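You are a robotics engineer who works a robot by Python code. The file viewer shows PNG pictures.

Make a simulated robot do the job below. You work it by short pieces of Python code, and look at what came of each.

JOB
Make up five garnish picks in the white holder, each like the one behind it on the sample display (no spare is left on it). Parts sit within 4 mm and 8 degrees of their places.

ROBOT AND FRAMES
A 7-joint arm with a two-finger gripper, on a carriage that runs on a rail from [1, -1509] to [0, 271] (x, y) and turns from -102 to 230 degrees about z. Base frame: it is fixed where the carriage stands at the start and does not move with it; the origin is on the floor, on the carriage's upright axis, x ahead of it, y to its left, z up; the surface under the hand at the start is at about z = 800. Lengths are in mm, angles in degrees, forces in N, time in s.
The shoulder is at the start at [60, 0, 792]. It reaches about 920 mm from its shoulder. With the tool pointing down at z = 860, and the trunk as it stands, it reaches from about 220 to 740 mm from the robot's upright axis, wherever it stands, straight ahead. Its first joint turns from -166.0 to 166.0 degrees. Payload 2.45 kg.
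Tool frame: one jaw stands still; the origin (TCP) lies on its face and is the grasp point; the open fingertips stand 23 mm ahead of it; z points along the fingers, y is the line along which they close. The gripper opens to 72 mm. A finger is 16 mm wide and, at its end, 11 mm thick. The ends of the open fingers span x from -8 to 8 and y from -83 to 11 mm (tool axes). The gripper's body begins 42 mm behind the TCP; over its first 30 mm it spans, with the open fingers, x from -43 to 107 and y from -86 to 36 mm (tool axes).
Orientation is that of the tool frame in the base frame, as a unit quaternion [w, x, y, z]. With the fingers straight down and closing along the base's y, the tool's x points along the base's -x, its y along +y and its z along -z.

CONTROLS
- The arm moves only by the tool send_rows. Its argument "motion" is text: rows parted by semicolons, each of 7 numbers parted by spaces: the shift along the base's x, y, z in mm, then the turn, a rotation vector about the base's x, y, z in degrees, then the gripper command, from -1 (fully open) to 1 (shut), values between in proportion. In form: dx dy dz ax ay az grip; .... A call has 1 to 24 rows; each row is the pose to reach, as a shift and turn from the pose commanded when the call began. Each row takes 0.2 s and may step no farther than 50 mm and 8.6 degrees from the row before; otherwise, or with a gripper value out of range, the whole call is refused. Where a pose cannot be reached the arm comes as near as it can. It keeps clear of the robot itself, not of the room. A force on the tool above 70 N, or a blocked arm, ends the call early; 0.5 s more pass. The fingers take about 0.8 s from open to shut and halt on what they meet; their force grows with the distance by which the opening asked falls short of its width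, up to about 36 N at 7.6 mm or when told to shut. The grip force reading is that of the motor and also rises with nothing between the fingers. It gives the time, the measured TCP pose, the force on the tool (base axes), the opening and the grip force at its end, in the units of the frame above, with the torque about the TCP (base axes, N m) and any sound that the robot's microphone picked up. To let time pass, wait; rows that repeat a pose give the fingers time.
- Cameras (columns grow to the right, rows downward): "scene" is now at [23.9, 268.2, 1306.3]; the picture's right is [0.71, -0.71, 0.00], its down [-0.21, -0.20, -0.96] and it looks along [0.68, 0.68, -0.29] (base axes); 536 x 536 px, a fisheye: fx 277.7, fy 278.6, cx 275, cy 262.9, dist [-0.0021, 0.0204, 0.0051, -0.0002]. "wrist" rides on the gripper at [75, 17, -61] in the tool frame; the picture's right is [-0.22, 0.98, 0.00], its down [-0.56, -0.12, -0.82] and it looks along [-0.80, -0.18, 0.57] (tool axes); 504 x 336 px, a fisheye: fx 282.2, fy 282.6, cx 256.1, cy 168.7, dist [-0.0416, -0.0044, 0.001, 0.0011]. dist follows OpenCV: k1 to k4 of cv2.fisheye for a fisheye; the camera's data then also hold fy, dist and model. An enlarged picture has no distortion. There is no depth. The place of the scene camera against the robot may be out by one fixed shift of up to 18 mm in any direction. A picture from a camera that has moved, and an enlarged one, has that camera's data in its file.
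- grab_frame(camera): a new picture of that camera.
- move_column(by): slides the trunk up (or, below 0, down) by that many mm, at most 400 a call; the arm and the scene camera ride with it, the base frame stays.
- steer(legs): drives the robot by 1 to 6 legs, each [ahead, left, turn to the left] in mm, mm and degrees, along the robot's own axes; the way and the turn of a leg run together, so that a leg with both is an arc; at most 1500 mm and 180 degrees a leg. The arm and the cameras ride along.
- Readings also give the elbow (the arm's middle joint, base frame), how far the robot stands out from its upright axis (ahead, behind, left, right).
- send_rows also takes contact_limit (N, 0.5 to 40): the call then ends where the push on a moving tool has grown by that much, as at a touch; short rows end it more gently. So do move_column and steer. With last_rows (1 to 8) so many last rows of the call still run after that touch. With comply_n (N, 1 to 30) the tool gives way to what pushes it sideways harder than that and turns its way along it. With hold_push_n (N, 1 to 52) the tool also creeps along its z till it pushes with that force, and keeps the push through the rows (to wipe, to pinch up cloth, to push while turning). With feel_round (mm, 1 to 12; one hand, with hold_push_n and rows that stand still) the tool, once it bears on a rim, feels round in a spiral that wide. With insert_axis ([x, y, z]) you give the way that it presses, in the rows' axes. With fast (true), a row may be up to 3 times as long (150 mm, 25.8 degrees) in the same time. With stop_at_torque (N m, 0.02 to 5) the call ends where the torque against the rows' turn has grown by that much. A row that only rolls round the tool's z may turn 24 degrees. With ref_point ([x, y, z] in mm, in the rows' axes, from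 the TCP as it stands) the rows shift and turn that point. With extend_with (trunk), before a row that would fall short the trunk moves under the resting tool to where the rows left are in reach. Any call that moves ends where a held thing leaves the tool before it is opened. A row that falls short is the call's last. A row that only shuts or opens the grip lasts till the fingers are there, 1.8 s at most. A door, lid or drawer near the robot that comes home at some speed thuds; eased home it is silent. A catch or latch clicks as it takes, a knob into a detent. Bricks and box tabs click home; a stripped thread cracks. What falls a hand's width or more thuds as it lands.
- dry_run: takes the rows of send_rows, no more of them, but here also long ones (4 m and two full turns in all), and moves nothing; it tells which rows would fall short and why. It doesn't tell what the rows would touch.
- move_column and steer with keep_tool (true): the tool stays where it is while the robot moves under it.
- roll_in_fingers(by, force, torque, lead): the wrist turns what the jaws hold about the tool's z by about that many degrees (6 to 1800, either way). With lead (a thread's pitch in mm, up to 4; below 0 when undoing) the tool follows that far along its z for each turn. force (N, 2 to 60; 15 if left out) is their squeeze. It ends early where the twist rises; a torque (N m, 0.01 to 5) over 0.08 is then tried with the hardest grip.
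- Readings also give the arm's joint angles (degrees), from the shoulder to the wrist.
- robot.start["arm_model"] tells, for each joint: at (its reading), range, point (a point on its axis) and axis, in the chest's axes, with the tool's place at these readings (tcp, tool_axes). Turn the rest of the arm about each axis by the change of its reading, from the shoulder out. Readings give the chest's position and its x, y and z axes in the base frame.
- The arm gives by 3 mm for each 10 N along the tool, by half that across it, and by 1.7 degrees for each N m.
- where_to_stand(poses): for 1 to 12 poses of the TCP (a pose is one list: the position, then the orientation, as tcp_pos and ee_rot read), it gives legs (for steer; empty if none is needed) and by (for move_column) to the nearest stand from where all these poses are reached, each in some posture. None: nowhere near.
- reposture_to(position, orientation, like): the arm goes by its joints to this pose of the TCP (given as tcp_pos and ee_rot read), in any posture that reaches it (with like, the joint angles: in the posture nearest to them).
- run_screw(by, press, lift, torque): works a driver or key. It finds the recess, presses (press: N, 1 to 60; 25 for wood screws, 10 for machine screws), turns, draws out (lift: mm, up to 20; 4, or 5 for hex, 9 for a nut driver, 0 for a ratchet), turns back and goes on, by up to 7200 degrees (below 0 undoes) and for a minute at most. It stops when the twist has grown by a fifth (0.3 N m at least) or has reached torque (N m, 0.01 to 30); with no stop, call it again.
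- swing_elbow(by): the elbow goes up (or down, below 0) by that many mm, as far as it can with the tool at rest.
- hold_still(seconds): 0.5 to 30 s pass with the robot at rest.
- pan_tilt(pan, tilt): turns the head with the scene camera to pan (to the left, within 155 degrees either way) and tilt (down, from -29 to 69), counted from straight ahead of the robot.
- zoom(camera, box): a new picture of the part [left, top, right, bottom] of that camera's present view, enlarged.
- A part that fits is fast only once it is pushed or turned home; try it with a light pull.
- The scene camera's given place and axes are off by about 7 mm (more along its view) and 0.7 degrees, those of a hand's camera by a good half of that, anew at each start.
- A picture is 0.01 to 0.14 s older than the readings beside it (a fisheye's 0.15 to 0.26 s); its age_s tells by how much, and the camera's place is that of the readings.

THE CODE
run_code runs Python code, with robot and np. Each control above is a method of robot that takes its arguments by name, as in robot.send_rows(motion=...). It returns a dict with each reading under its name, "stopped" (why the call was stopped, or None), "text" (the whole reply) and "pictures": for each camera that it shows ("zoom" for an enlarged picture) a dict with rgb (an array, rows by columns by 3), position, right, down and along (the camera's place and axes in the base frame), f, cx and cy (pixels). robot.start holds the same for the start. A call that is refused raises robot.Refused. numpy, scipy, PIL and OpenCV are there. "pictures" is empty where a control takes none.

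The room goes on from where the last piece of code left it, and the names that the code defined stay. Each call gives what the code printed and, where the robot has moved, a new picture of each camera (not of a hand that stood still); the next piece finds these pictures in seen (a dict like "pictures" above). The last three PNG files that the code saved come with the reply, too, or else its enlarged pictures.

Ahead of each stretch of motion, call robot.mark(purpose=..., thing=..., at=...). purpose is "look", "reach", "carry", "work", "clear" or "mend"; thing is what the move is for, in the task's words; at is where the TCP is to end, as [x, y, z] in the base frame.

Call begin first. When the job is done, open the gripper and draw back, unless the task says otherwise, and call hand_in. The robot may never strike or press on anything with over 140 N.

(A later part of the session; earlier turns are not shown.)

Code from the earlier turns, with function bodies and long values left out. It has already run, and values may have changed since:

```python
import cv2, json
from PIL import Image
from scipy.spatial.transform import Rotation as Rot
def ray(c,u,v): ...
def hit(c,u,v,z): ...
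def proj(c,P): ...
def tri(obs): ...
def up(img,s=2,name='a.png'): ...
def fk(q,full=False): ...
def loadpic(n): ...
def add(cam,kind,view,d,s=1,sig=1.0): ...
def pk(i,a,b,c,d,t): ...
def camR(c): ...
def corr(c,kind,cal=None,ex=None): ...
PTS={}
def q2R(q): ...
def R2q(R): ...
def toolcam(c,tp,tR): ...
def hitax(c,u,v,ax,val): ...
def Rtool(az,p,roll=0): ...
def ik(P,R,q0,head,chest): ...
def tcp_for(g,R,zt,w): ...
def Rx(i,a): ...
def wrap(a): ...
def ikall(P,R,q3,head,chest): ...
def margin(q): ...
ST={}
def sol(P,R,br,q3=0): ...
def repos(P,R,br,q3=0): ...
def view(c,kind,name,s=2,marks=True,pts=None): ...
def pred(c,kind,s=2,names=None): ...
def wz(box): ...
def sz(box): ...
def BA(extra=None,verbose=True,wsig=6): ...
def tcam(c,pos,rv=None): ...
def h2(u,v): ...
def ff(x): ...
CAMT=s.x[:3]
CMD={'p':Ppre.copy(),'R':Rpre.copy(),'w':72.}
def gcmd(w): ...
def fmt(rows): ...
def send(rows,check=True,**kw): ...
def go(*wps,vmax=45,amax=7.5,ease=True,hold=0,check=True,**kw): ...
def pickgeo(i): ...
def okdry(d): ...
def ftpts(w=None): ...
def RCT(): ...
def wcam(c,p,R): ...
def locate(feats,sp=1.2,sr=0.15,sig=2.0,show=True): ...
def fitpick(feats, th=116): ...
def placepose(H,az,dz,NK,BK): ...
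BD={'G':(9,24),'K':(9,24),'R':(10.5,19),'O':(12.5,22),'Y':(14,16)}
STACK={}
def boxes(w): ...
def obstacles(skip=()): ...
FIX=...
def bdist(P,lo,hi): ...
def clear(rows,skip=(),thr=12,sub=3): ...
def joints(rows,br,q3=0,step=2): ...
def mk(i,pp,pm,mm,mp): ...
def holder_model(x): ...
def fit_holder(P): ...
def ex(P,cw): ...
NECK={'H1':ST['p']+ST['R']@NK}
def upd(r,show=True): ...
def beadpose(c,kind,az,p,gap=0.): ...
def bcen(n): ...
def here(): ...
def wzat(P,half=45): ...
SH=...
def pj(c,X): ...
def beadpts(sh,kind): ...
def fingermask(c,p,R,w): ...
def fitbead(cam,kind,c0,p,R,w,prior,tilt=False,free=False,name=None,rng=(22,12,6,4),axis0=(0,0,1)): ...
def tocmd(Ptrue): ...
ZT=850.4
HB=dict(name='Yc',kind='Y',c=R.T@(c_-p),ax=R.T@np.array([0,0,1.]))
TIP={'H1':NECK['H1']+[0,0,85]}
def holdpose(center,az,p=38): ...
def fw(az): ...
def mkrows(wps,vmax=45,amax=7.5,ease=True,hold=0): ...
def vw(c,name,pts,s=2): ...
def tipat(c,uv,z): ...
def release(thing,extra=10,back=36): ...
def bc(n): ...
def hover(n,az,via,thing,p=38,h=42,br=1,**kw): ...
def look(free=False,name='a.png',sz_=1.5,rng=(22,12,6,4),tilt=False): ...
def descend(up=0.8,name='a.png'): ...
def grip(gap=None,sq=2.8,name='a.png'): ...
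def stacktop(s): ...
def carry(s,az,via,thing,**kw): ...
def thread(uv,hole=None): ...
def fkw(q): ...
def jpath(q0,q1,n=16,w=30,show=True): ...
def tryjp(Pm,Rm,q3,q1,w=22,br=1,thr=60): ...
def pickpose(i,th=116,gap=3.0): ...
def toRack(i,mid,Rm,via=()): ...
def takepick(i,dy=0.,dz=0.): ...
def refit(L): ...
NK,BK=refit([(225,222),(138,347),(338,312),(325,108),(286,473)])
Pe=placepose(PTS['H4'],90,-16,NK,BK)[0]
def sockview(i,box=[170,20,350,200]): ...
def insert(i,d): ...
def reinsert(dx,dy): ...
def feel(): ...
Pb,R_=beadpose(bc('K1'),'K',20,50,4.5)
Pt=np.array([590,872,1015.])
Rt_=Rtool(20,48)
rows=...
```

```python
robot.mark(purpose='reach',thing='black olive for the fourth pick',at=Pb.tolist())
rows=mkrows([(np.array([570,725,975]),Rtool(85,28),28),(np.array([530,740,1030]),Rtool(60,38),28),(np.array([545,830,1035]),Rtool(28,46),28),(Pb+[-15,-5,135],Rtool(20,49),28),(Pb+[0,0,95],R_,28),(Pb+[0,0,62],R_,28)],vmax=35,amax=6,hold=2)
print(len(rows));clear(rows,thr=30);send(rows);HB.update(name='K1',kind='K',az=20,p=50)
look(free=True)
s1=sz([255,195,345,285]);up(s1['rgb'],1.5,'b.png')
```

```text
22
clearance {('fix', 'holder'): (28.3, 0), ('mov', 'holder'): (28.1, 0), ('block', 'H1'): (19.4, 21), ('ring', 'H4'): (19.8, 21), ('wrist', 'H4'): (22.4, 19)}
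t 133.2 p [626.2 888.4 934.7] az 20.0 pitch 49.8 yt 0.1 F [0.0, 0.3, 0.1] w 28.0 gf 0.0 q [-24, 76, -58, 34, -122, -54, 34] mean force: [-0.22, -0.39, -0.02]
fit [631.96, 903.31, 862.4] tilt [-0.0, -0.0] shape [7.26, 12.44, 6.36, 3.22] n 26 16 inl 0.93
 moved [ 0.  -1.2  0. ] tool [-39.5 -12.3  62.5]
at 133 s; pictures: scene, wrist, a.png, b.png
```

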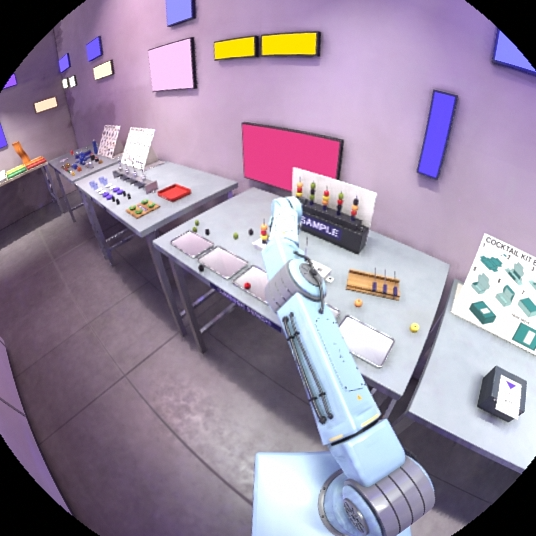

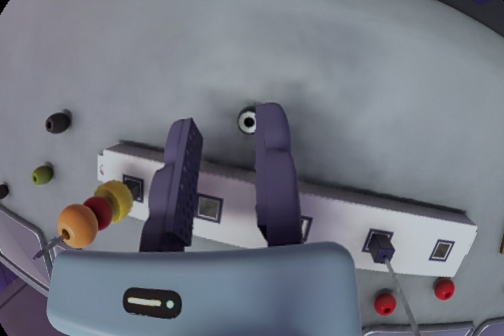

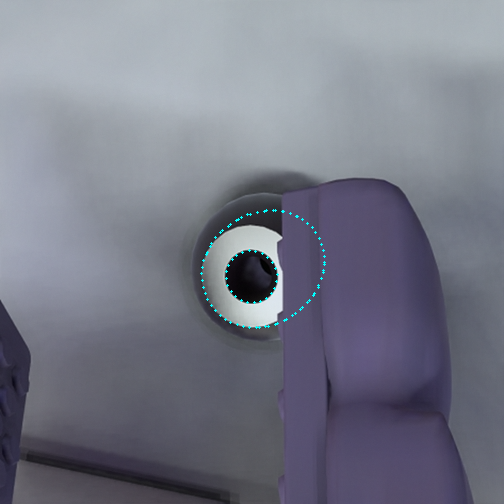

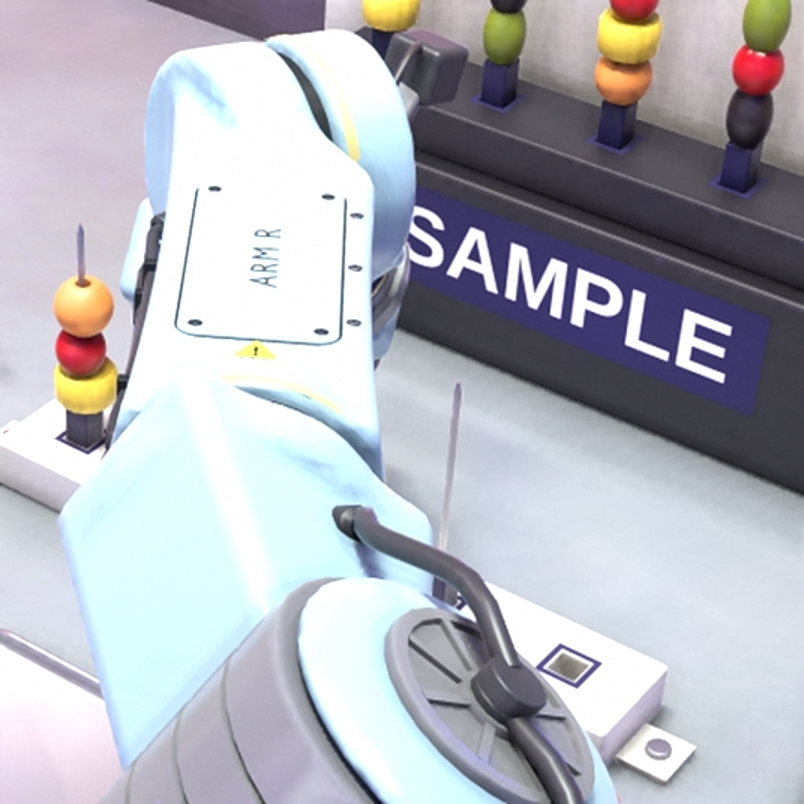

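```python
SH['K']=[9.3,12.2,6.2,3.25];SH['G']=list(SH['K'])
p,R=here();a=HB['pic'];c0=hit(wcam(a,p,R),251.5,276,ZT+24.4)-[0,0,12.2]
c,_=fitbead(a,'K',c0,p,R,28,lambda c:[(c[2]-c0[2])/.3],free=True,name='b.png',rng=(4,3,3));HB['w']=c;PTS['K1'][:2]=c[:2]
Pb,R_=beadpose(c,'K',20,50,4.0);rows=[(tocmd(Pb)+[0,0,1.5],R_,28)];clear(rows,skip=('K1','table'),thr=20,sub=12)
print(robot.dry_run(motion=fmt(mkrows(rows,vmax=10)))['text'])
```

```text
fit [632.06, 903.19, 862.61] tilt [-0.0, -0.0] shape [9.63, 12.86, 6.25, 3.22] n 28 16 inl 1.0
clearance {('block', 'H1b'): (9.4, 0), ('ring', 'H4'): (16.3, 0), ('wrist', 'H4'): (7.8, 0), ('mov', 'holder'): (12.9, 0), ('cube', 'holder'): (7.6, 0), ('fix', 'holder'): (19.5, 0)}
every row is in reach
at 133 s; pictures: scene, wrist, b.png
```

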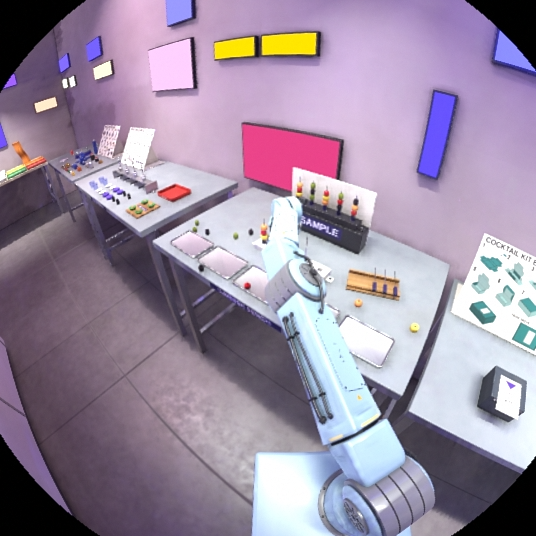

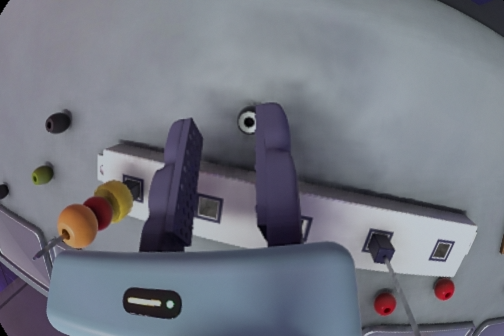

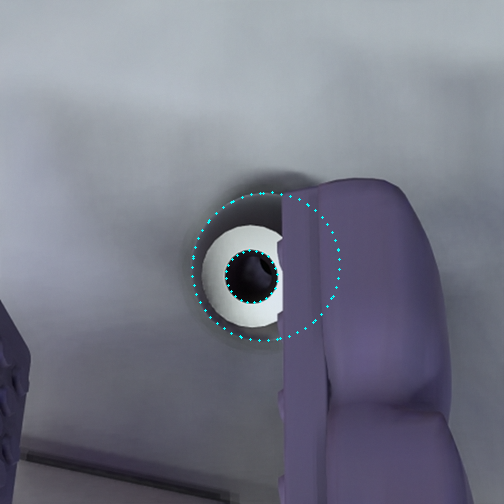

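```python
SH['K']=[9.5,12.5,6.2,3.22];SH['G']=list(SH['K']);BD['K']=BD['G']=(9.5,25)
_fb=fitbead
def fitbead(cam,kind,c0,p,R,w,prior,tilt=False,free=False,name=None,rng=(22,12,6,4),axis0=(0,0,1)):
    if kind=='K':   # start from the dark hole, then search the outline narrowly
        c=wcam(cam,p,R);top=np.array(c0)+[0,0,SH['K'][1]];u,v=proj(c,top);rp=SH['K'][3]*c['f']/((top-c['position'])@c['along'])
        g=np.log(cv2.cvtColor(np.ascontiguousarray(cam['rgb']),cv2.COLOR_RGB2GRAY).astype(np.float32)+12);n=int(rp*1.5)+1;yy,xx=np.mgrid[-n:n+1,-n:n+1];rr=np.hypot(xx,yy)
        k=((rr>rp*1.08)&(rr<rp*1.4))*1.;k/=k.sum();k2=((rr<rp*.92)&(rr>rp*.55))*1.;k=(k-k2/k2.sum()).astype(np.float32)
        s=cv2.filter2D(g,-1,k);Y,X=np.mgrid[:g.shape[0],:g.shape[1]];s[np.hypot(X-u,Y-v)>rp*1.4]=-9
        v,u=np.unravel_index(s.argmax(),s.shape);c0=hit(c,u,v,top[2])-[0,0,SH['K'][1]];rng=(6,5,3)
    return _fb(cam,kind,c0,p,R,w,prior,tilt,free,name,rng,axis0)
c=descend(up=1.0)
s1=sz([255,195,345,285]);Image.fromarray(s1['rgb']).save('b.png')
```

```text
t 136.4 p [626.3 888.  876.5] az 20.1 pitch 50.0 yt 0.1 F [-0.4, -0.8, -1.2] w 28.0 gf 0.0 q [-25, 81, -58, 36, -122, -48, 31] mean force: [0.25, 0.15, 0.0]
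fit [631.4, 903.08, 863.5] tilt [0.0, 0.0]   n 48 24 inl 0.99
 moved [-0.7 -0.1  0.6] tool [ -1.2 -13.1  16.4]
at 136 s; pictures: scene, wrist, a.png, b.png
```

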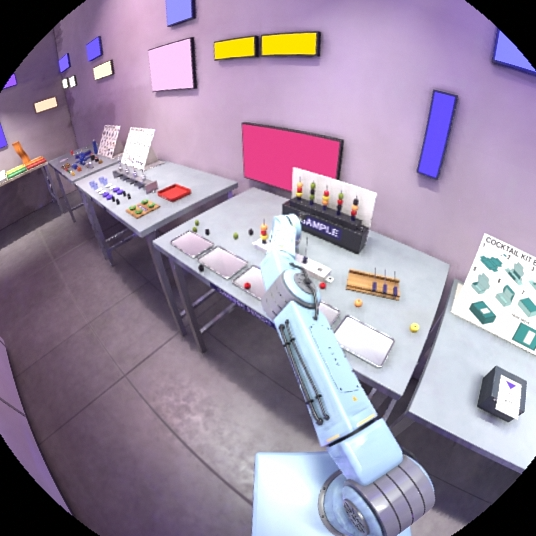

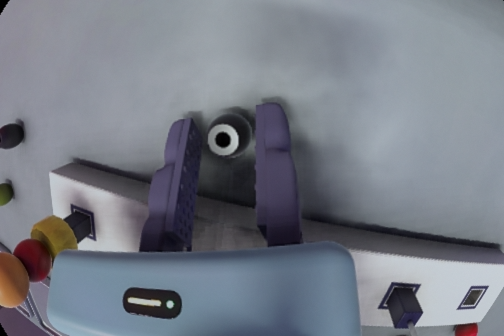

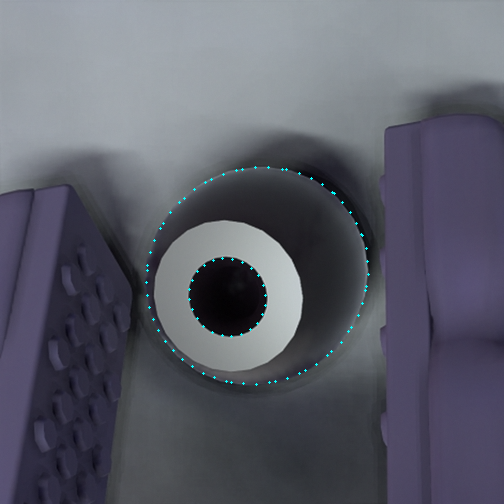

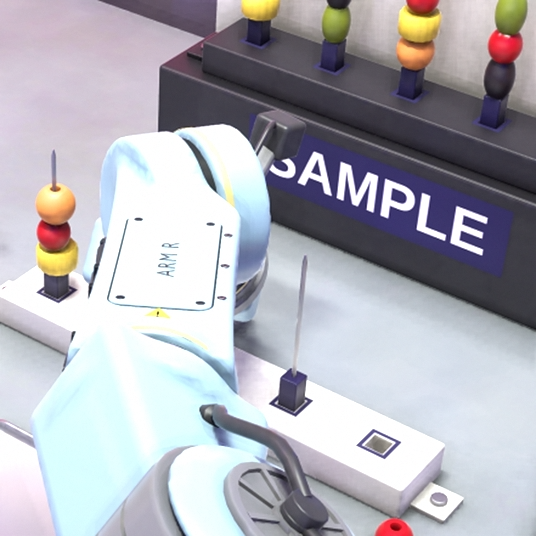

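```python
grip(name='b.png')
if np.degrees(np.arccos((ST['R']@HB['ax'])[2]))<6:
    carry('H4',25,[([622,889,975],20,50),([600,878,1022],20,50),([560,815,1028],24,50)],'black olive onto the fourth pick',vmax=35)
```

```text
t 138.1 p [626.1 890.2 876.9] az 20.0 pitch 49.8 yt 0.1 F [-0.2, -0.2, -0.6] w 18.2 gf 13.2 q [-25, 81, -58, 35, -122, -48, 32] mean force: [0.08, 0.13, -0.03]
fit [632.32, 901.92, 865.59] tilt [0.6, 0.2]   n 25 18 inl 1.0
 in hand [ 0.1 -8.9 15.1] axis in tool [0.646, 0.013, -0.763] tilt 0.7
clearance {('block', 'H1b'): (6.7, 0), ('cube', 'holder'): (11.1, 0), ('wrist', 'H4'): (10.9, 0)}
clearance {('block', 'H1b'): (6.7, 0), ('cube', 'holder'): (11.1, 0)}
t 140.8 p [ 543.1  777.4 1010.8] az 24.9 pitch 50.1 yt 0.5 F [-0.2, 0.3, -0.7] w 18.2 gf 13.9 q [-39, 49, -52, 84, -123, -31, -6] mean force: [-0.25, -0.41, 0.11]
predicted tip, hole [(261, 148), (239, 430)]
at 141 s; pictures: scene, wrist, b.png, a.png
```

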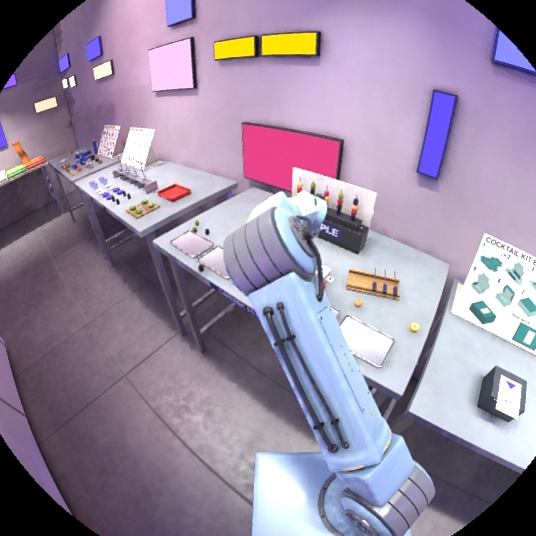

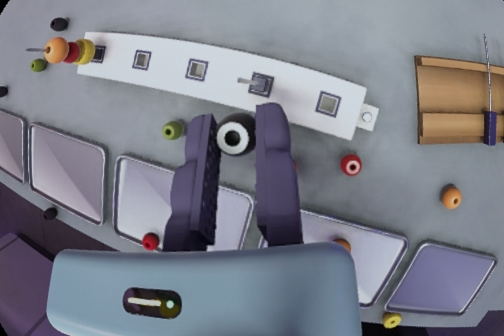

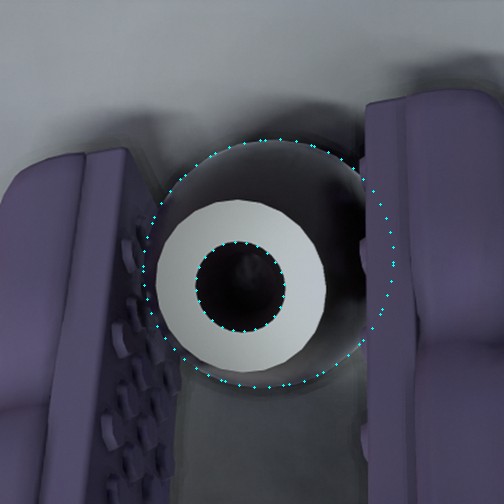

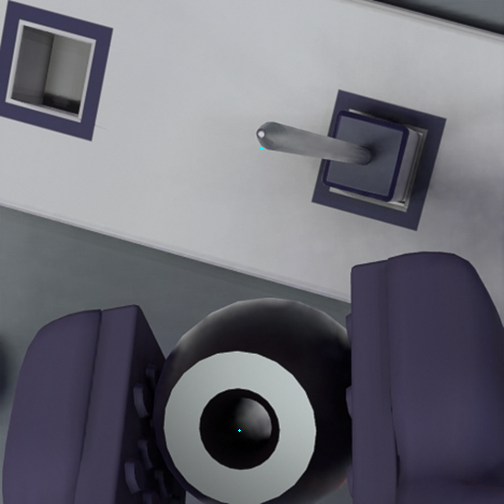

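```python
ok=thread((261,134))
if ok: release('black olive');STACK['H4'].append('K1')
import io,contextlib
def minclear(P,R,w,skip):
    ob=obstacles(skip);OP=np.array([o[1] for o in ob]);OR=np.array([o[2] for o in ob]);best=(99,'')
    for dz in (0,15,40):
        Q=(OP-P-[0,0,dz])@R
        for bn,(lo,hi) in boxes(w).items():
            d=bdist(Q,lo,hi)-OR;i=d.argmin();best=min(best,(round(float(d[i]),1),bn+'/'+ob[i][0]))
            if dz: continue
            g=np.array(np.meshgrid(*[np.linspace(lo[a],hi[a],5) for a in range(3)])).reshape(3,-1).T@R.T+P
            for fn,(l2,h2_) in FIX.items():
                if fn not in skip: best=min(best,(round(float(bdist(g,l2,h2_).min()),1),bn+'/'+fn))
    return best
def options(n,azs,p=42,q3=-50,br=-1):
    for az in azs:
        P,R=beadpose(bc(n),n[0],az,p,4.0);q,e=sol(P,R,br,q3);print(n,az,minclear(P+[0,0,1],R,2*BD[n[0]][0]+10,(n,'table')),q.round(0)[3:].astype(int).tolist(),round(e))
options('Ra',(0,20,40,60));options('G1',(10,25,40));options('Rb',(20,40,60))
```

```text
tip [571.  801.4 978.5] was [569.7 801.1 978.5]
t 142.4 p [ 567.8  790.2 1007. ] az 24.8 pitch 49.8 yt 0.7 F [-0.1, 0.6, 0.3] w 18.2 gf 13.4 q [-36, 53, -52, 78, -122, -34, -4]
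t 144.4 p [565.8 789.5 973.7] az 24.9 pitch 49.8 yt 0.8 F [-0.1, -0.2, -0.3] w 18.2 gf 13.2 q [-35, 54, -49, 80, -120, -29, -8]
t 147.6 p [565.  789.7 919.9] az 24.8 pitch 49.8 yt 0.7 F [0.1, 0.5, 1.0] w 18.2 gf 13.3 q [-34, 57, -44, 82, -117, -22, -14] stopped in row 12: the force on the tool changed by as much as was ask
bottom over stack 2.1
t 149.3 p [533.1 774.2 938.4] az 25.0 pitch 49.7 yt 0.7 F [0.0, -0.1, -0.2] w 27.6 gf 0.1 q [-37, 51, -43, 91, -117, -18, -19]
Ra 0 (8.8, 'cube/trays') [98, 178, -9, 72] 0
Ra 20 (8.8, 'cube/trays') [105, -32, -16, -91] 0
Ra 40 (7.2, 'mov/trays') [108, -32, -39, -97] 0
Ra 60 (3.7, 'mov/trays') [105, -38, -59, -99] 0
G1 10 (10.2, 'cube/trays') [77, -161, -20, 55] 0
G1 25 (10.2, 'cube/trays') [83, -97, -12, -24] 0
G1 40 (10.2, 'cube/trays') [86, -57, -25, -70] 0
Rb 20 (6.2, 'cube/Ot') [112, -23, -25, -101] 0
Rb 40 (8.8, 'cube/trays') [113, -30, -47, -102] 0
Rb 60 (8.0, 'fix/holder') [109, -37, -66, -103] 0
at 149 s; pictures: scene, wrist, b.png
```

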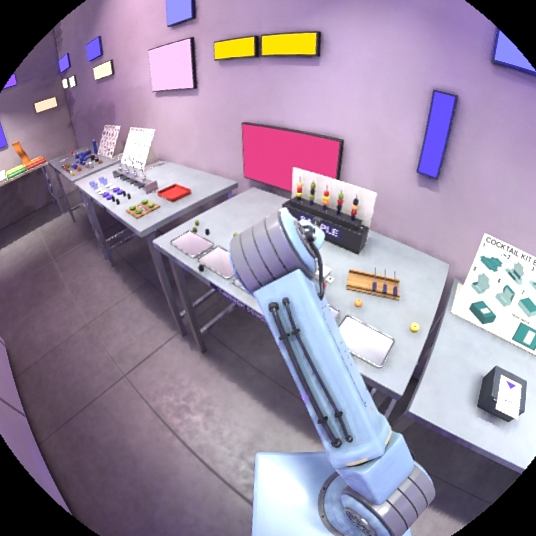

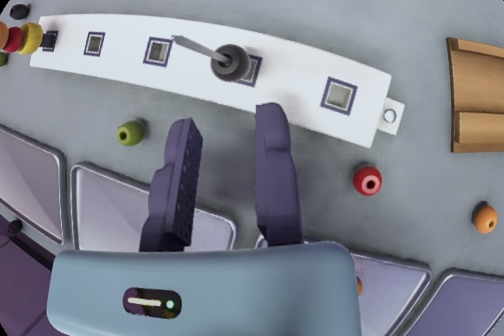

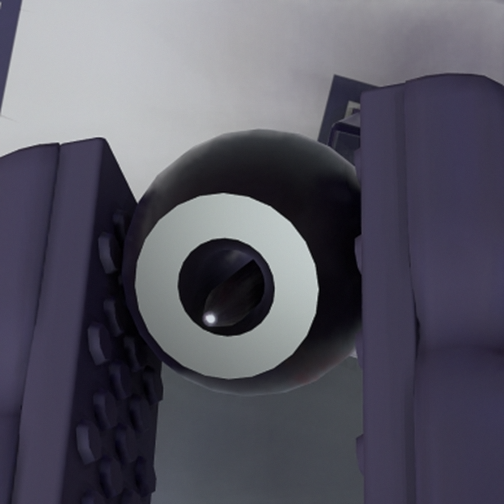

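```python
def fetch(n,az,via,thing,p=42,up=0.8,h=40):
    hover(n,az,via,thing,p=p,br=-1,h=h,vmax=40);c0=bc(n);c=look(name='a.png')
    if np.linalg.norm((c-c0)[:2])>5: print('moved: stop');return False
    c=descend(up=up,name='a.png');pp,R=here();g=R.T@(c-pp);r=SH[n[0]][0]
    if not(0.3<-g[1]-r<8 and abs(g[2]-16.5)<4 and -6<g[0]<4): print('not placed well');return False
    grip(name='b.png');return np.degrees(np.arccos((ST['R']@HB['ax'])[2]))<6
if fetch('Ra',40,[],'red cherry for the fourth pick'):
    carry('H4',42,[([515,752,1000],41,42)],'red cherry onto the fourth pick',vmax=35)
```

```text
clearance {('mov', 'trays'): (6.3, 8), ('cube', 'trays'): (7.8, 8)}
t 151.2 p [502.6 741.9 911.4] az 40.3 pitch 42.1 yt -0.0 F [-0.1, 0.0, 0.5] w 30.0 gf 0.1 q [5, 42, 17, 108, -152, 24, -44] mean force: [-0.2, 0.03, 0.02]
fit [501.29, 760.58, 859.96] tilt [0.0, 0.0]   n 34 24 inl 1.0
 moved [ 0.3 -0.2  0.4] tool [-31.1 -14.8  43. ]
t 153.8 p [503.  742.4 872.4] az 40.3 pitch 42.1 yt -0.0 F [0.3, 0.0, 0.4] w 30.0 gf 0.0 q [8, 48, 22, 107, -155, 30, -46] mean force: [-0.18, 0.3, 0.01]
fit [500.99, 759.81, 860.3] tilt [-0.0, -0.0]   n 51 24 inl 1.0
 moved [-0.3 -0.8  0.7] tool [ -2.7 -14.1  15.9]
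t 155.4 p [500.3 745.6 871.9] az 40.3 pitch 42.1 yt -0.0 F [-0.7, 0.3, -1.0] w 20.5 gf 13.8 q [7, 48, 22, 107, -155, 30, -46] mean force: [-0.28, -0.11, 0.28]
fit [500.92, 759.88, 860.89] tilt [0.2, -0.3]   n 28 24 inl 1.0
 in hand [ -2.1 -10.3  15.3] axis in tool [0.738, -0.001, -0.674] tilt 0.3
clearance {}
clearance {}
t 157.6 p [ 554.1  773.1 1009.2] az 42.3 pitch 42.2 yt -0.3 F [0.2, 0.4, 0.0] w 20.5 gf 14.1 q [-12, 38, -10, 91, -122, -7, -50] mean force: [0.64, 0.08, -0.07]
predicted tip, hole [(270, 164), (227, 388)]
at 158 s; pictures: scene, wrist, b.png, a.png
```

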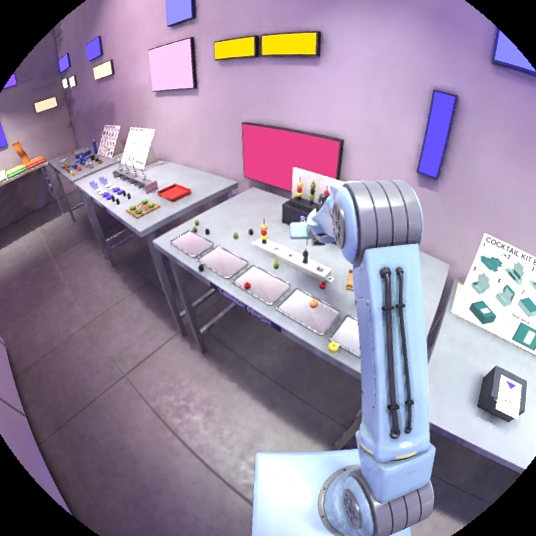

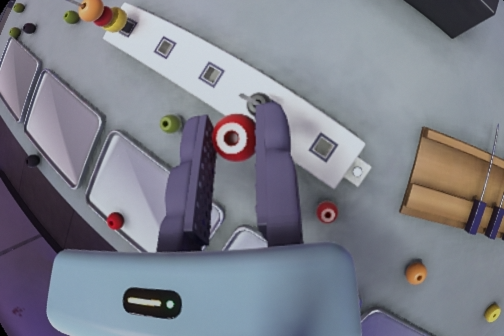

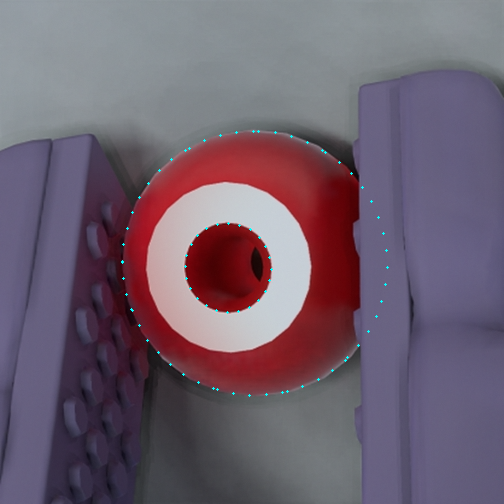

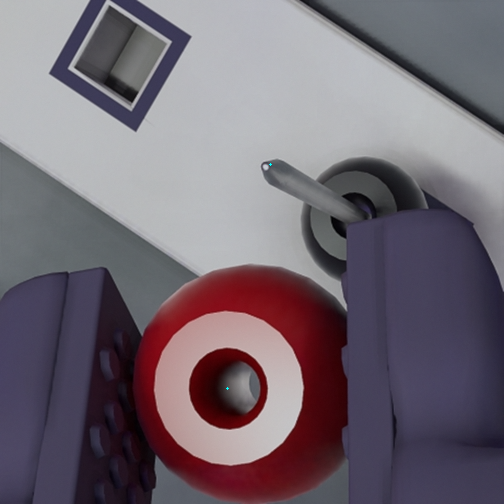

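```python
SH['K'][1]=SH['G'][1]=12.7
ok=thread((265.5,167),hole=(228.5,388))
if ok:
    release('red cherry');STACK['H4'].append('Ra')
    if fetch('G1',25,[([500,800,975],32,42)],'green olive for the fourth pick'):
        carry('H4',25,[([500,840,1005],25,42)],'green olive onto the fourth pick',vmax=35)
```

```text
tip [570.6 801.6 978.5] was [571.  801.4 978.5]
t 158.7 p [ 570.5  787.4 1002.7] az 42.3 pitch 42.2 yt -0.3 F [-0.5, -0.1, 0.6] w 20.5 gf 13.7 q [-14, 42, -14, 86, -122, -10, -47]
t 160.5 p [570.1 787.3 975.6] az 42.4 pitch 42.2 yt -0.2 F [0.0, -0.3, 0.4] w 20.5 gf 14.1 q [-9, 43, -6, 87, -122, -4, -53]
t 162.5 p [570.3 786.7 941.7] az 42.4 pitch 42.2 yt -0.2 F [-0.4, 0.3, -0.5] w 20.5 gf 14.5 q [-2, 46, 6, 88, -126, 5, -59]
bottom over stack 1.5
t 164.2 p [546.1 760.5 960.1] az 42.4 pitch 42.2 yt -0.2 F [0.3, -0.2, 0.0] w 30.3 gf 0.1 q [3, 41, 12, 97, -130, 9, -59]
clearance {('cube', 'trays'): (9.4, 10)}
t 166.2 p [499.3 858.9 911.6] az 25.1 pitch 41.8 yt -0.1 F [-0.2, 0.2, 0.5] w 28.8 gf 0.1 q [-24, 51, -8, 84, -85, 21, -80] mean force: [-0.11, 0.52, 0.18]
fit [507.45, 875.73, 864.7] tilt [0.0, -0.0]   n 32 24 inl 1.0
 moved [ 1.5 -1.4  1.6] tool [-26.7 -11.9  42.2]
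t 168.7 p [504.1 859.  874.9] az 25.1 pitch 41.8 yt -0.1 F [0.5, 0.5, 0.4] w 28.8 gf 0.0 q [-26, 55, -12, 83, -92, 18, -68] mean force: [-0.36, 0.25, 0.18]
fit [506.89, 875.98, 863.58] tilt [0.0, -0.0]   n 53 24 inl 0.96
 moved [-0.6  0.3  0.5] tool [ -2.  -14.1  15.4]
t 170.4 p [502.2 863.9 874.2] az 25.0 pitch 42.0 yt 0.0 F [-0.7, -0.4, 0.2] w 17.9 gf 9.8 q [-26, 56, -11, 82, -90, 19, -71] mean force: [0.06, -0.24, -0.09]
fit [506.22, 875.84, 865.61] tilt [5.6, -0.5]   n 23 18 inl 0.93
 in hand [-0.7 -9.4 13.2] axis in tool [0.706, 0.085, -0.703] tilt 5.6
clearance {}
clearance {}
t 172.7 p [ 547.4  781.8 1014.1] az 25.1 pitch 44.7 yt 4.7 F [-0.3, -0.9, 0.5] w 17.9 gf 9.7 q [-9, 39, 4, 86, -69, 29, -116] mean force: [0.06, 0.11, -0.04]
predicted tip, hole [(260, 169), (237, 402)]
at 173 s; pictures: scene, wrist, b.png, a.png
```

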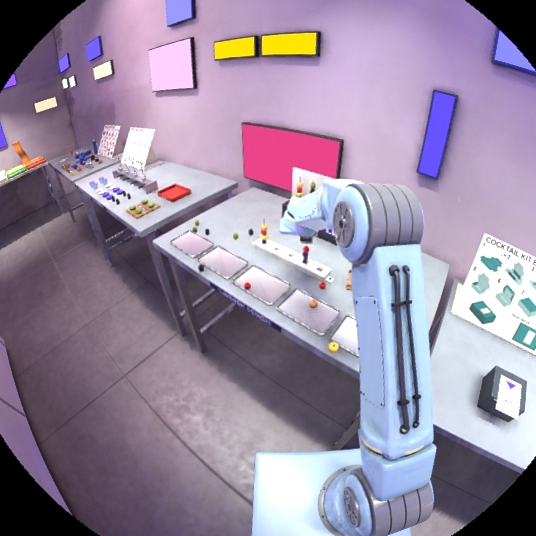

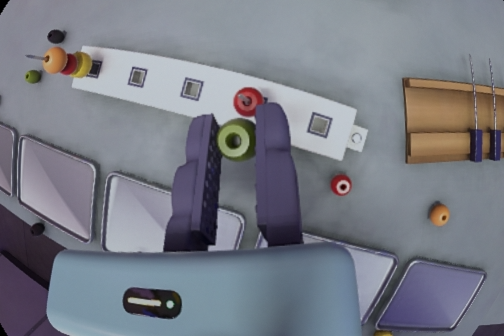

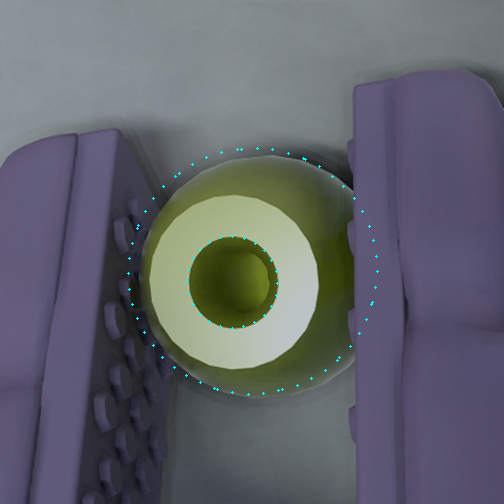

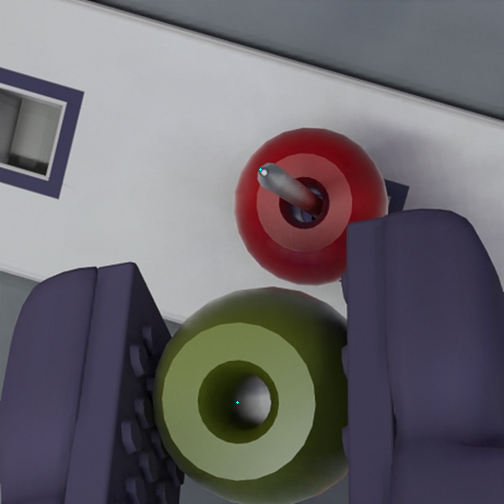

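```python
p,R=here();a=wzat(p+R@HB['c'],42);ax0=R@np.array([np.cos(np.radians(42)),0,-np.sin(np.radians(42))])
c0=p+R@np.array([-1.2,-9.1,14.6])
c,ax=_fb(a,'G',c0,p,R,17.9,lambda c:[((R.T@(c-p))[1]+9.0)/.4],tilt=True,name='b.png',rng=(8,5,3),axis0=ax0)
print(R.T@(c-p),(R.T@ax).round(3).tolist(),(R.T@ax0).round(3).tolist())
```

```text
fit [551.6, 792.29, 996.57] tilt [-5.4, -1.8]   n 11 8 inl 0.84
[-5.5 -9.3 18.1] [0.747, -0.099, -0.658] [0.743, 0.0, -0.669]
at 173 s; pictures: b.png
```

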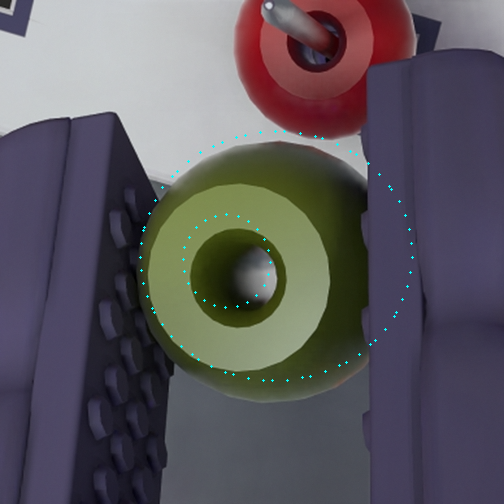

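```python
cc=wcam(a,p,R);d=ray(cc,238,277);t=(-9.0-CAMT[1])/(R.T@d)[1];print('depth by y',t, 'by hole size',3.22*cc['f']/48.5)
top=cc['position']+d*(3.22*cc['f']/48.5/(d@cc['along']));c0=top-12.7*ax0;print(R.T@(c0-p))
c,ax=_fb(a,'G',c0,p,R,17.9,lambda c:[((R.T@(c-p))[1]+9.0)/.4],tilt=True,name='b.png',rng=(8,5,3),axis0=ax0)
print(R.T@(c-p),(R.T@ax).round(3).tolist())
```

```text
depth by y 111.04034651499498 by hole size 108.03929896907216
[-2.1 -8.5 13.6]
fit [550.86, 791.77, 1002.23] tilt [0.7, 0.4]   n 23 19 inl 1.0
[-2.1 -8.7 13.5] [0.744, 0.014, -0.668]
at 173 s; pictures: b.png
```

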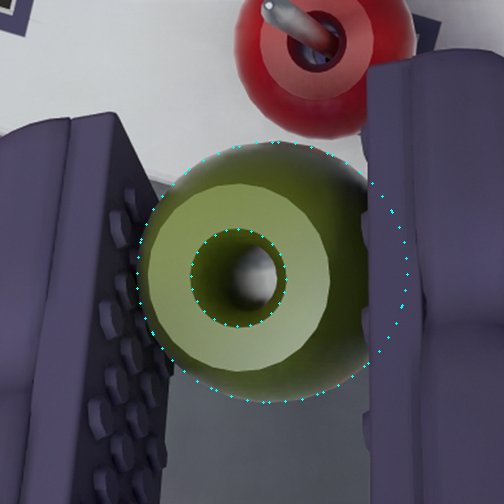

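```python
HB.update(c=R.T@(c-p),ax=R.T@ax)
def fitbead(cam,kind,c0,p,R,w,prior,tilt=False,free=False,name=None,rng=(22,12,6,4),axis0=(0,0,1)):
    if kind in 'KG':   # start from the dark hole, then search the outline narrowly
        c=wcam(cam,p,R);top=np.array(c0)+[0,0,SH[kind][1]];u,v=proj(c,top);rp=SH[kind][3]*c['f']/((top-c['position'])@c['along'])
        g=np.log(cv2.cvtColor(np.ascontiguousarray(cam['rgb']),cv2.COLOR_RGB2GRAY).astype(np.float32)+12);n=int(rp*1.5)+1;yy,xx=np.mgrid[-n:n+1,-n:n+1];rr=np.hypot(xx,yy)
        k=((rr>rp*1.08)&(rr<rp*1.4))*1.;k/=k.sum();k2=((rr<rp*.92)&(rr>rp*.55))*1.;k=(k-k2/k2.sum()).astype(np.float32)
        s=cv2.filter2D(g,-1,k);Y,X=np.mgrid[:g.shape[0],:g.shape[1]];s[np.hypot(X-u,Y-v)>rp*1.4]=-9
        v,u=np.unravel_index(s.argmax(),s.shape);c0=hit(c,u,v,top[2])-[0,0,SH[kind][1]];rng=(6,5,3)
    return _fb(cam,kind,c0,p,R,w,prior,tilt,free,name,rng,axis0)
def thread(uv,hole=None,level=False):
    s=HB['s'];hh=SH[HB['kind']][1];a=HB['pic'];p,R=here();c=wcam(a,p,R);w=CMD['w'];R0=CMD['R']
    tip=hit(c,*uv,TIP[s][2]);print('tip',tip,'was',TIP[s]);TIP[s]=tip
    if hole is not None:
        top=p+R@(HB['c']+hh*HB['ax']);HB['c']=HB['c']+R.T@(hit(c,*hole,top[2])-top)
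    if level:
        dR=Rot.align_vectors([[0,0,1]],[R@HB['ax']])[0].as_matrix();R=dR@R;R0=dR@R0
    d=tip-(p+R@(HB['c']-hh*HB['ax']));P0=CMD['p']+d
    go((P0+[0,0,8],R0,w),(P0+[0,0,4],R0,w),vmax=11,amax=3,hold=1,check=False)
    r=send([(P0-[0,0,z],R0,w) for z in (0,3,7,12,17,min(2*hh+5,23),2*hh+3)],check=False,contact_limit=2.5)
    p,R=here();a=wzat(p+R@HB['c'],42);vw(a,'b.png',[],s=1)
    zb=(ST['p']+ST['R']@(HB['c']-hh*HB['ax']))[2];z1=stacktop(s)+0.3
    if r['stopped'] and zb>z1+4.5: return False
    lean=(NECK[s]-TIP[s])*(TIP[s][2]-z1)/85;lean[2]=0
    if zb>z1+2 and not r['stopped']: r=go((CMD['p']+lean+[0,0,z1-zb-0.3],R0,w),vmax=5,ease=False,check=False,contact_limit=3)
    zb=(ST['p']+ST['R']@(HB['c']-hh*HB['ax']))[2];print('bottom over stack',round(zb-stacktop(s),1))
    return zb-stacktop(s)<4.5
ok=thread((264,172),level=True)
if ok: release('green olive',back=40);STACK['H4'].append('G1')
Pg,Rg=pickpose(3);q1,e=sol(Pg+[-14,-5,66],Rtool(20,104),-1);tryjp([490,700,1030],Rtool(35,50),5,q1)
```

```text
tip [570.4 801.1 978.5] was [570.6 801.6 978.5]
t 174.0 p [ 566.4  791.9 1005.8] az 25.2 pitch 41.8 yt 1.1 F [-0.7, 0.1, -1.4] w 17.9 gf 9.8 q [-9, 42, 2, 84, -71, 23, -108]
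t 175.9 p [566.4 789.6 973.2] az 25.3 pitch 41.9 yt 1.2 F [0.3, 0.1, -0.9] w 17.9 gf 9.6 q [-13, 44, -4, 86, -76, 18, -97]
t 177.3 p [567.3 789.1 962. ] az 25.3 pitch 41.8 yt 1.2 F [-0.7, 0.3, 0.3] w 17.9 gf 10.4 q [-14, 45, -7, 86, -78, 16, -94] stopped in row 3: the force on the tool changed by as much as was aske
bottom over stack 0.9
t 179.0 p [531.6 768.1 981.1] az 25.3 pitch 41.8 yt 1.2 F [-0.2, 0.1, 0.1] w 27.9 gf 0.0 q [-20, 40, -13, 95, -84, 13, -83]
from [  -2.   26.    5.  106.  -45.   13. -136.] 0.0
joint path [[533, 734, 1054], [557, 760, 1068], [567, 774, 1069], [569, 769, 1053], [571, 744, 1026], [579, 697, 993], [595, 630, 966], [619, 551, 953]]
clearance {('fix', 'H4'): (47.4, 8), ('mov', 'H4'): (50.5, 10), ('cam', 'disp'): (40.5, 12)}
at 179 s; pictures: scene, wrist, b.png
```

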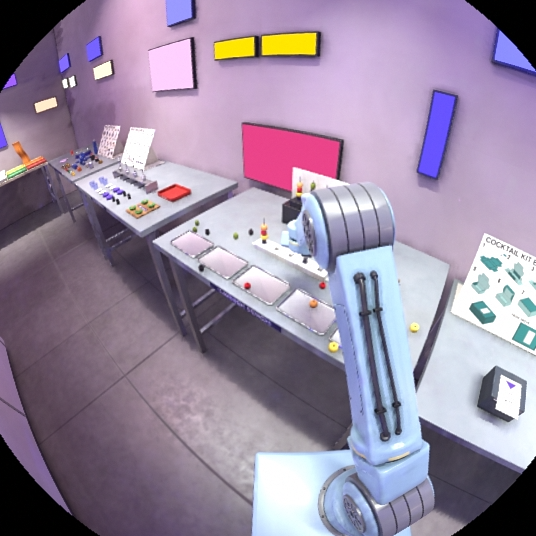

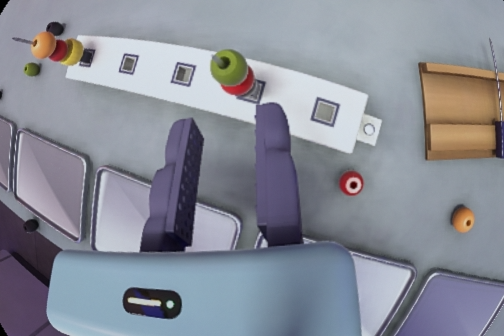

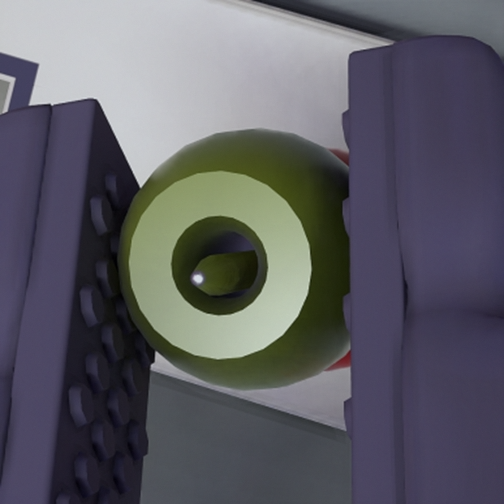

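```python
tryjp([505,670,1020],Rtool(32,52),-10,q1)
toRack(3,[505,670,1020],Rtool(32,52))
```

```text
from [ -10.   26.  -10.  107.   -7.   11. -171.] 0.0
joint path [[560, 699, 1050], [590, 734, 1074], [597, 762, 1083], [589, 773, 1070], [579, 757, 1040], [578, 712, 1001], [592, 640, 968], [619, 551, 953]]
clearance {('fix', 'H4'): (49.4, 10), ('mov', 'H4'): (51.5, 10), ('cam', 'disp'): (38.8, 13)}
clearance {}
t 180.7 p [ 501.3  669.9 1020.1] az 32.0 pitch 52.1 yt -0.2 F [-0.9, -0.2, 0.5] w 20.5 gf 0.1 q [10, 26, 17, 108, -60, 17, -126]
like [  14.   54.    0.   57. -149.  -99.   33.] 0.0
t 185.5 p [619.3 550.5 952.4] az 19.9 pitch 104.0 yt -0.0 F [0.5, -0.2, 0.1] w 20.5 gf 0.1 q [14, 54, -2, 58, -148, -99, 32]
t 187.0 p [631.8 555.7 905.1] az 19.9 pitch 116.0 yt 0.1 F [-0.5, 0.4, -0.6] w 20.5 gf 0.0 q [14, 69, -2, 36, -133, -126, 46] mean force: [-0.19, -0.2, -0.4]
[(282, 529), (473, 492), (441, 717), (587, 694)]
at 187 s; pictures: scene, wrist, a.png
```

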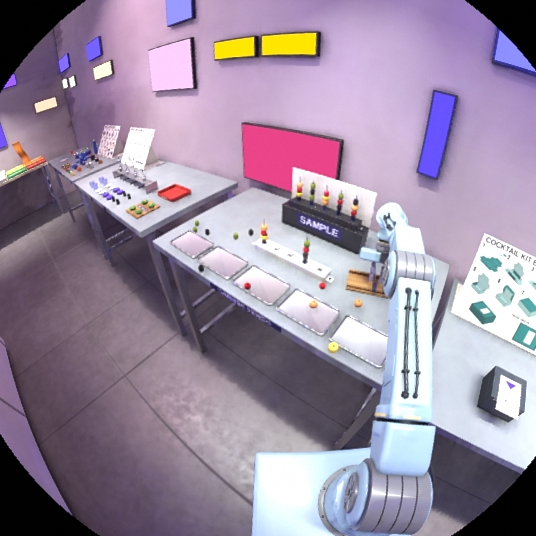

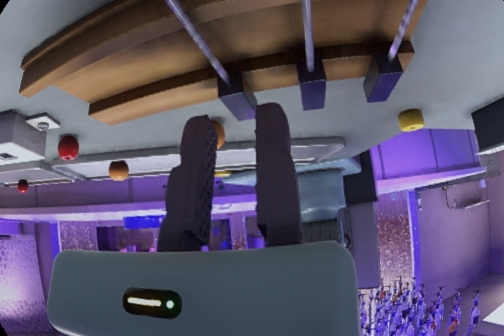

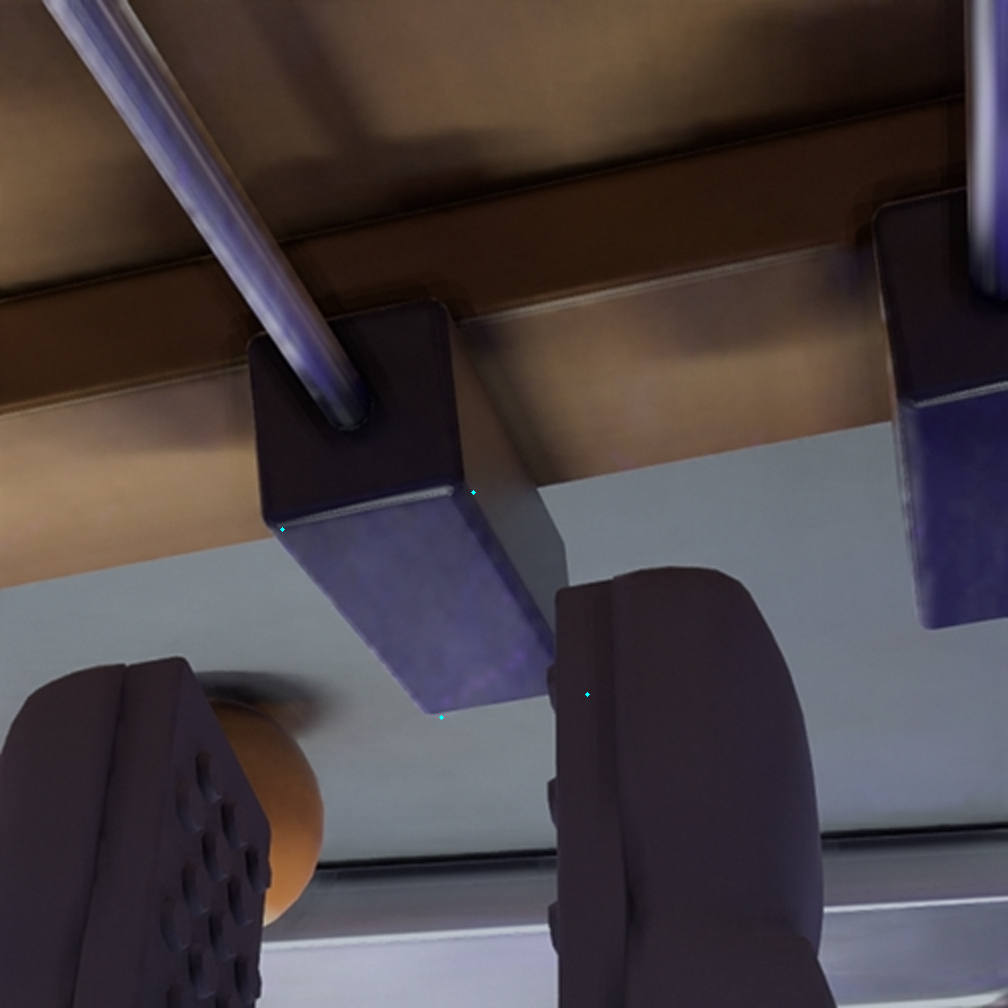

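```python
takepick(3,dy=-0.6,dz=0.7)
def plan_front(i):
    Ph,Rh=placepose(PTS['H%d'%i],0,9,NK,BK);Rg=CMD['R']
    rows=mkrows([(CMD['p']+[-4,-1,30],Rg,4),(np.array([580,600,1000]),Rtool(20,88),4),(np.array([500,740,1010]),Rtool(12,48),4),(np.array([490,Ph[1]-25,975]),Rtool(2,28),4),(Ph+[-25,0,28],Rh,4),(Ph+[0,0,10],Rh,4),(Ph,Rh,4)],vmax=45,amax=8,hold=2)
    Pe=placepose(PTS['H%d'%i],0,-16,NK,BK)[0]
    print(len(rows));clear(rows+[(Pe,Rh,4)],thr=25);print(robot.dry_run(motion=fmt((rows[:-2]+[(Pe,Rh,4)])[-24:]))['text']);return rows,Pe
rows,Pe=plan_front(3)
```

```text
t 188.6 p [633.6 555.3 889.8] az 19.9 pitch 116.0 yt 0.1 F [-0.3, 0.3, -0.6] w 20.5 gf 0.0 q [14, 70, -3, 36, -134, -123, 45]
t 190.0 p [631.6 560.  888.2] az 19.9 pitch 116.0 yt 0.1 F [0.3, 0.1, 0.5] w 10.7 gf 23.0 q [14, 70, -3, 36, -134, -123, 45] mean force: [0.06, -0.06, 0.1]
first pick was [(229, 225), (135, 345), (344, 312), (322, 105), (283, 474)]
19
clearance {('fix', 'table'): (18.6, 0), ('mov', 'table'): (18.6, 0), ('wrist', 'disp'): (16.1, 0), ('fix', 'holder'): (3.5, 19), ('mov', 'holder'): (3.6, 19), ('cube', 'table'): (24.8, 19), ('cam', 'H4'): (23.8, 19)}
every row is in reach
at 190 s; pictures: scene, wrist, a.png
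```

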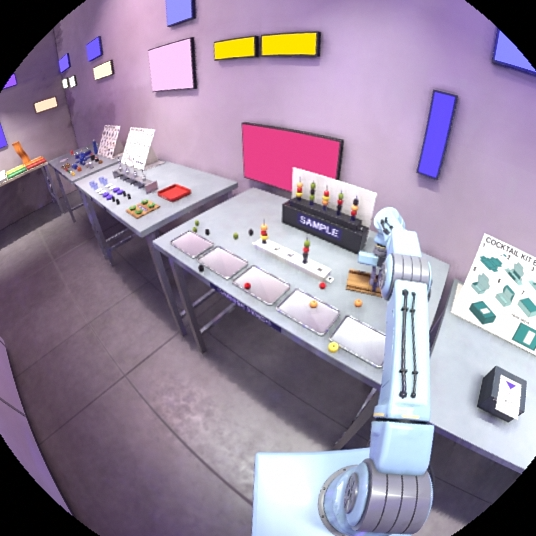

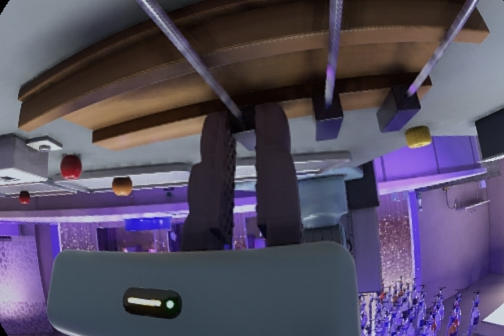

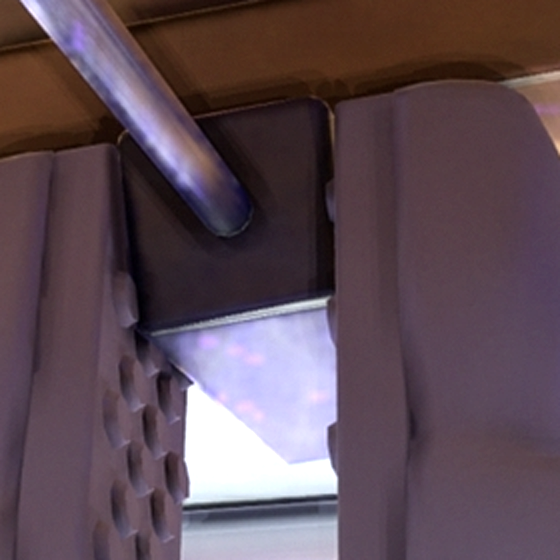

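```python
NK,BK=refit([(225,209),(137,334),(337,299),(324,96),(287,464)])
rows,Pe=plan_front(3)
robot.mark(purpose='carry',thing='third pick to the middle socket',at=Pe.tolist())
send(rows)
sockview(3,[60,40,330,220])
```

```text
neck [6.53, -5.67, 17.16] rot [-0.16, 0.17, -0.21] res [-0.4 -0.3  0.1 -0.4  0.5  0.6 -0.4 -0.3  1.1 -0.  -0.4 -0.5 -0.6  0.2] e2 [ 0.  1. -0.]
19
clearance {('fix', 'table'): (18.6, 0), ('mov', 'table'): (18.6, 0), ('wrist', 'disp'): (16.1, 0), ('fix', 'holder'): (3.6, 19), ('mov', 'holder'): (3.7, 19), ('cube', 'table'): (24.7, 19), ('cam', 'H4'): (24.6, 19)}
every row is in reach
t 193.9 p [551.3 857.1 920.4] az 0.1 pitch 26.2 yt -0.4 F [-0.3, 0.2, 0.6] w 10.7 gf 22.8 q [-50, 85, -81, 68, -132, -32, 57] mean force: [-0.42, -0.04, -0.29]
{'C_mp': (161, 793), 'C_pp': (166, 586), 'M1_mm': (309, 708), 'M1_mp': (236, 718), 'M1_pm': (308, 625), 'M1_pp': (237, 636), 'M3_mm': (846, 633), 'M3_mp': (752, 646), 'M3_pm': (835, 540), 'M3_pp': (743, 555), 'M2_pp': (474, 598), 'M2_pm': (555, 585), 'M2_mm': (560, 673), 'M2_mp': (477, 684)}
at 194 s; pictures: scene, wrist, a.png
```

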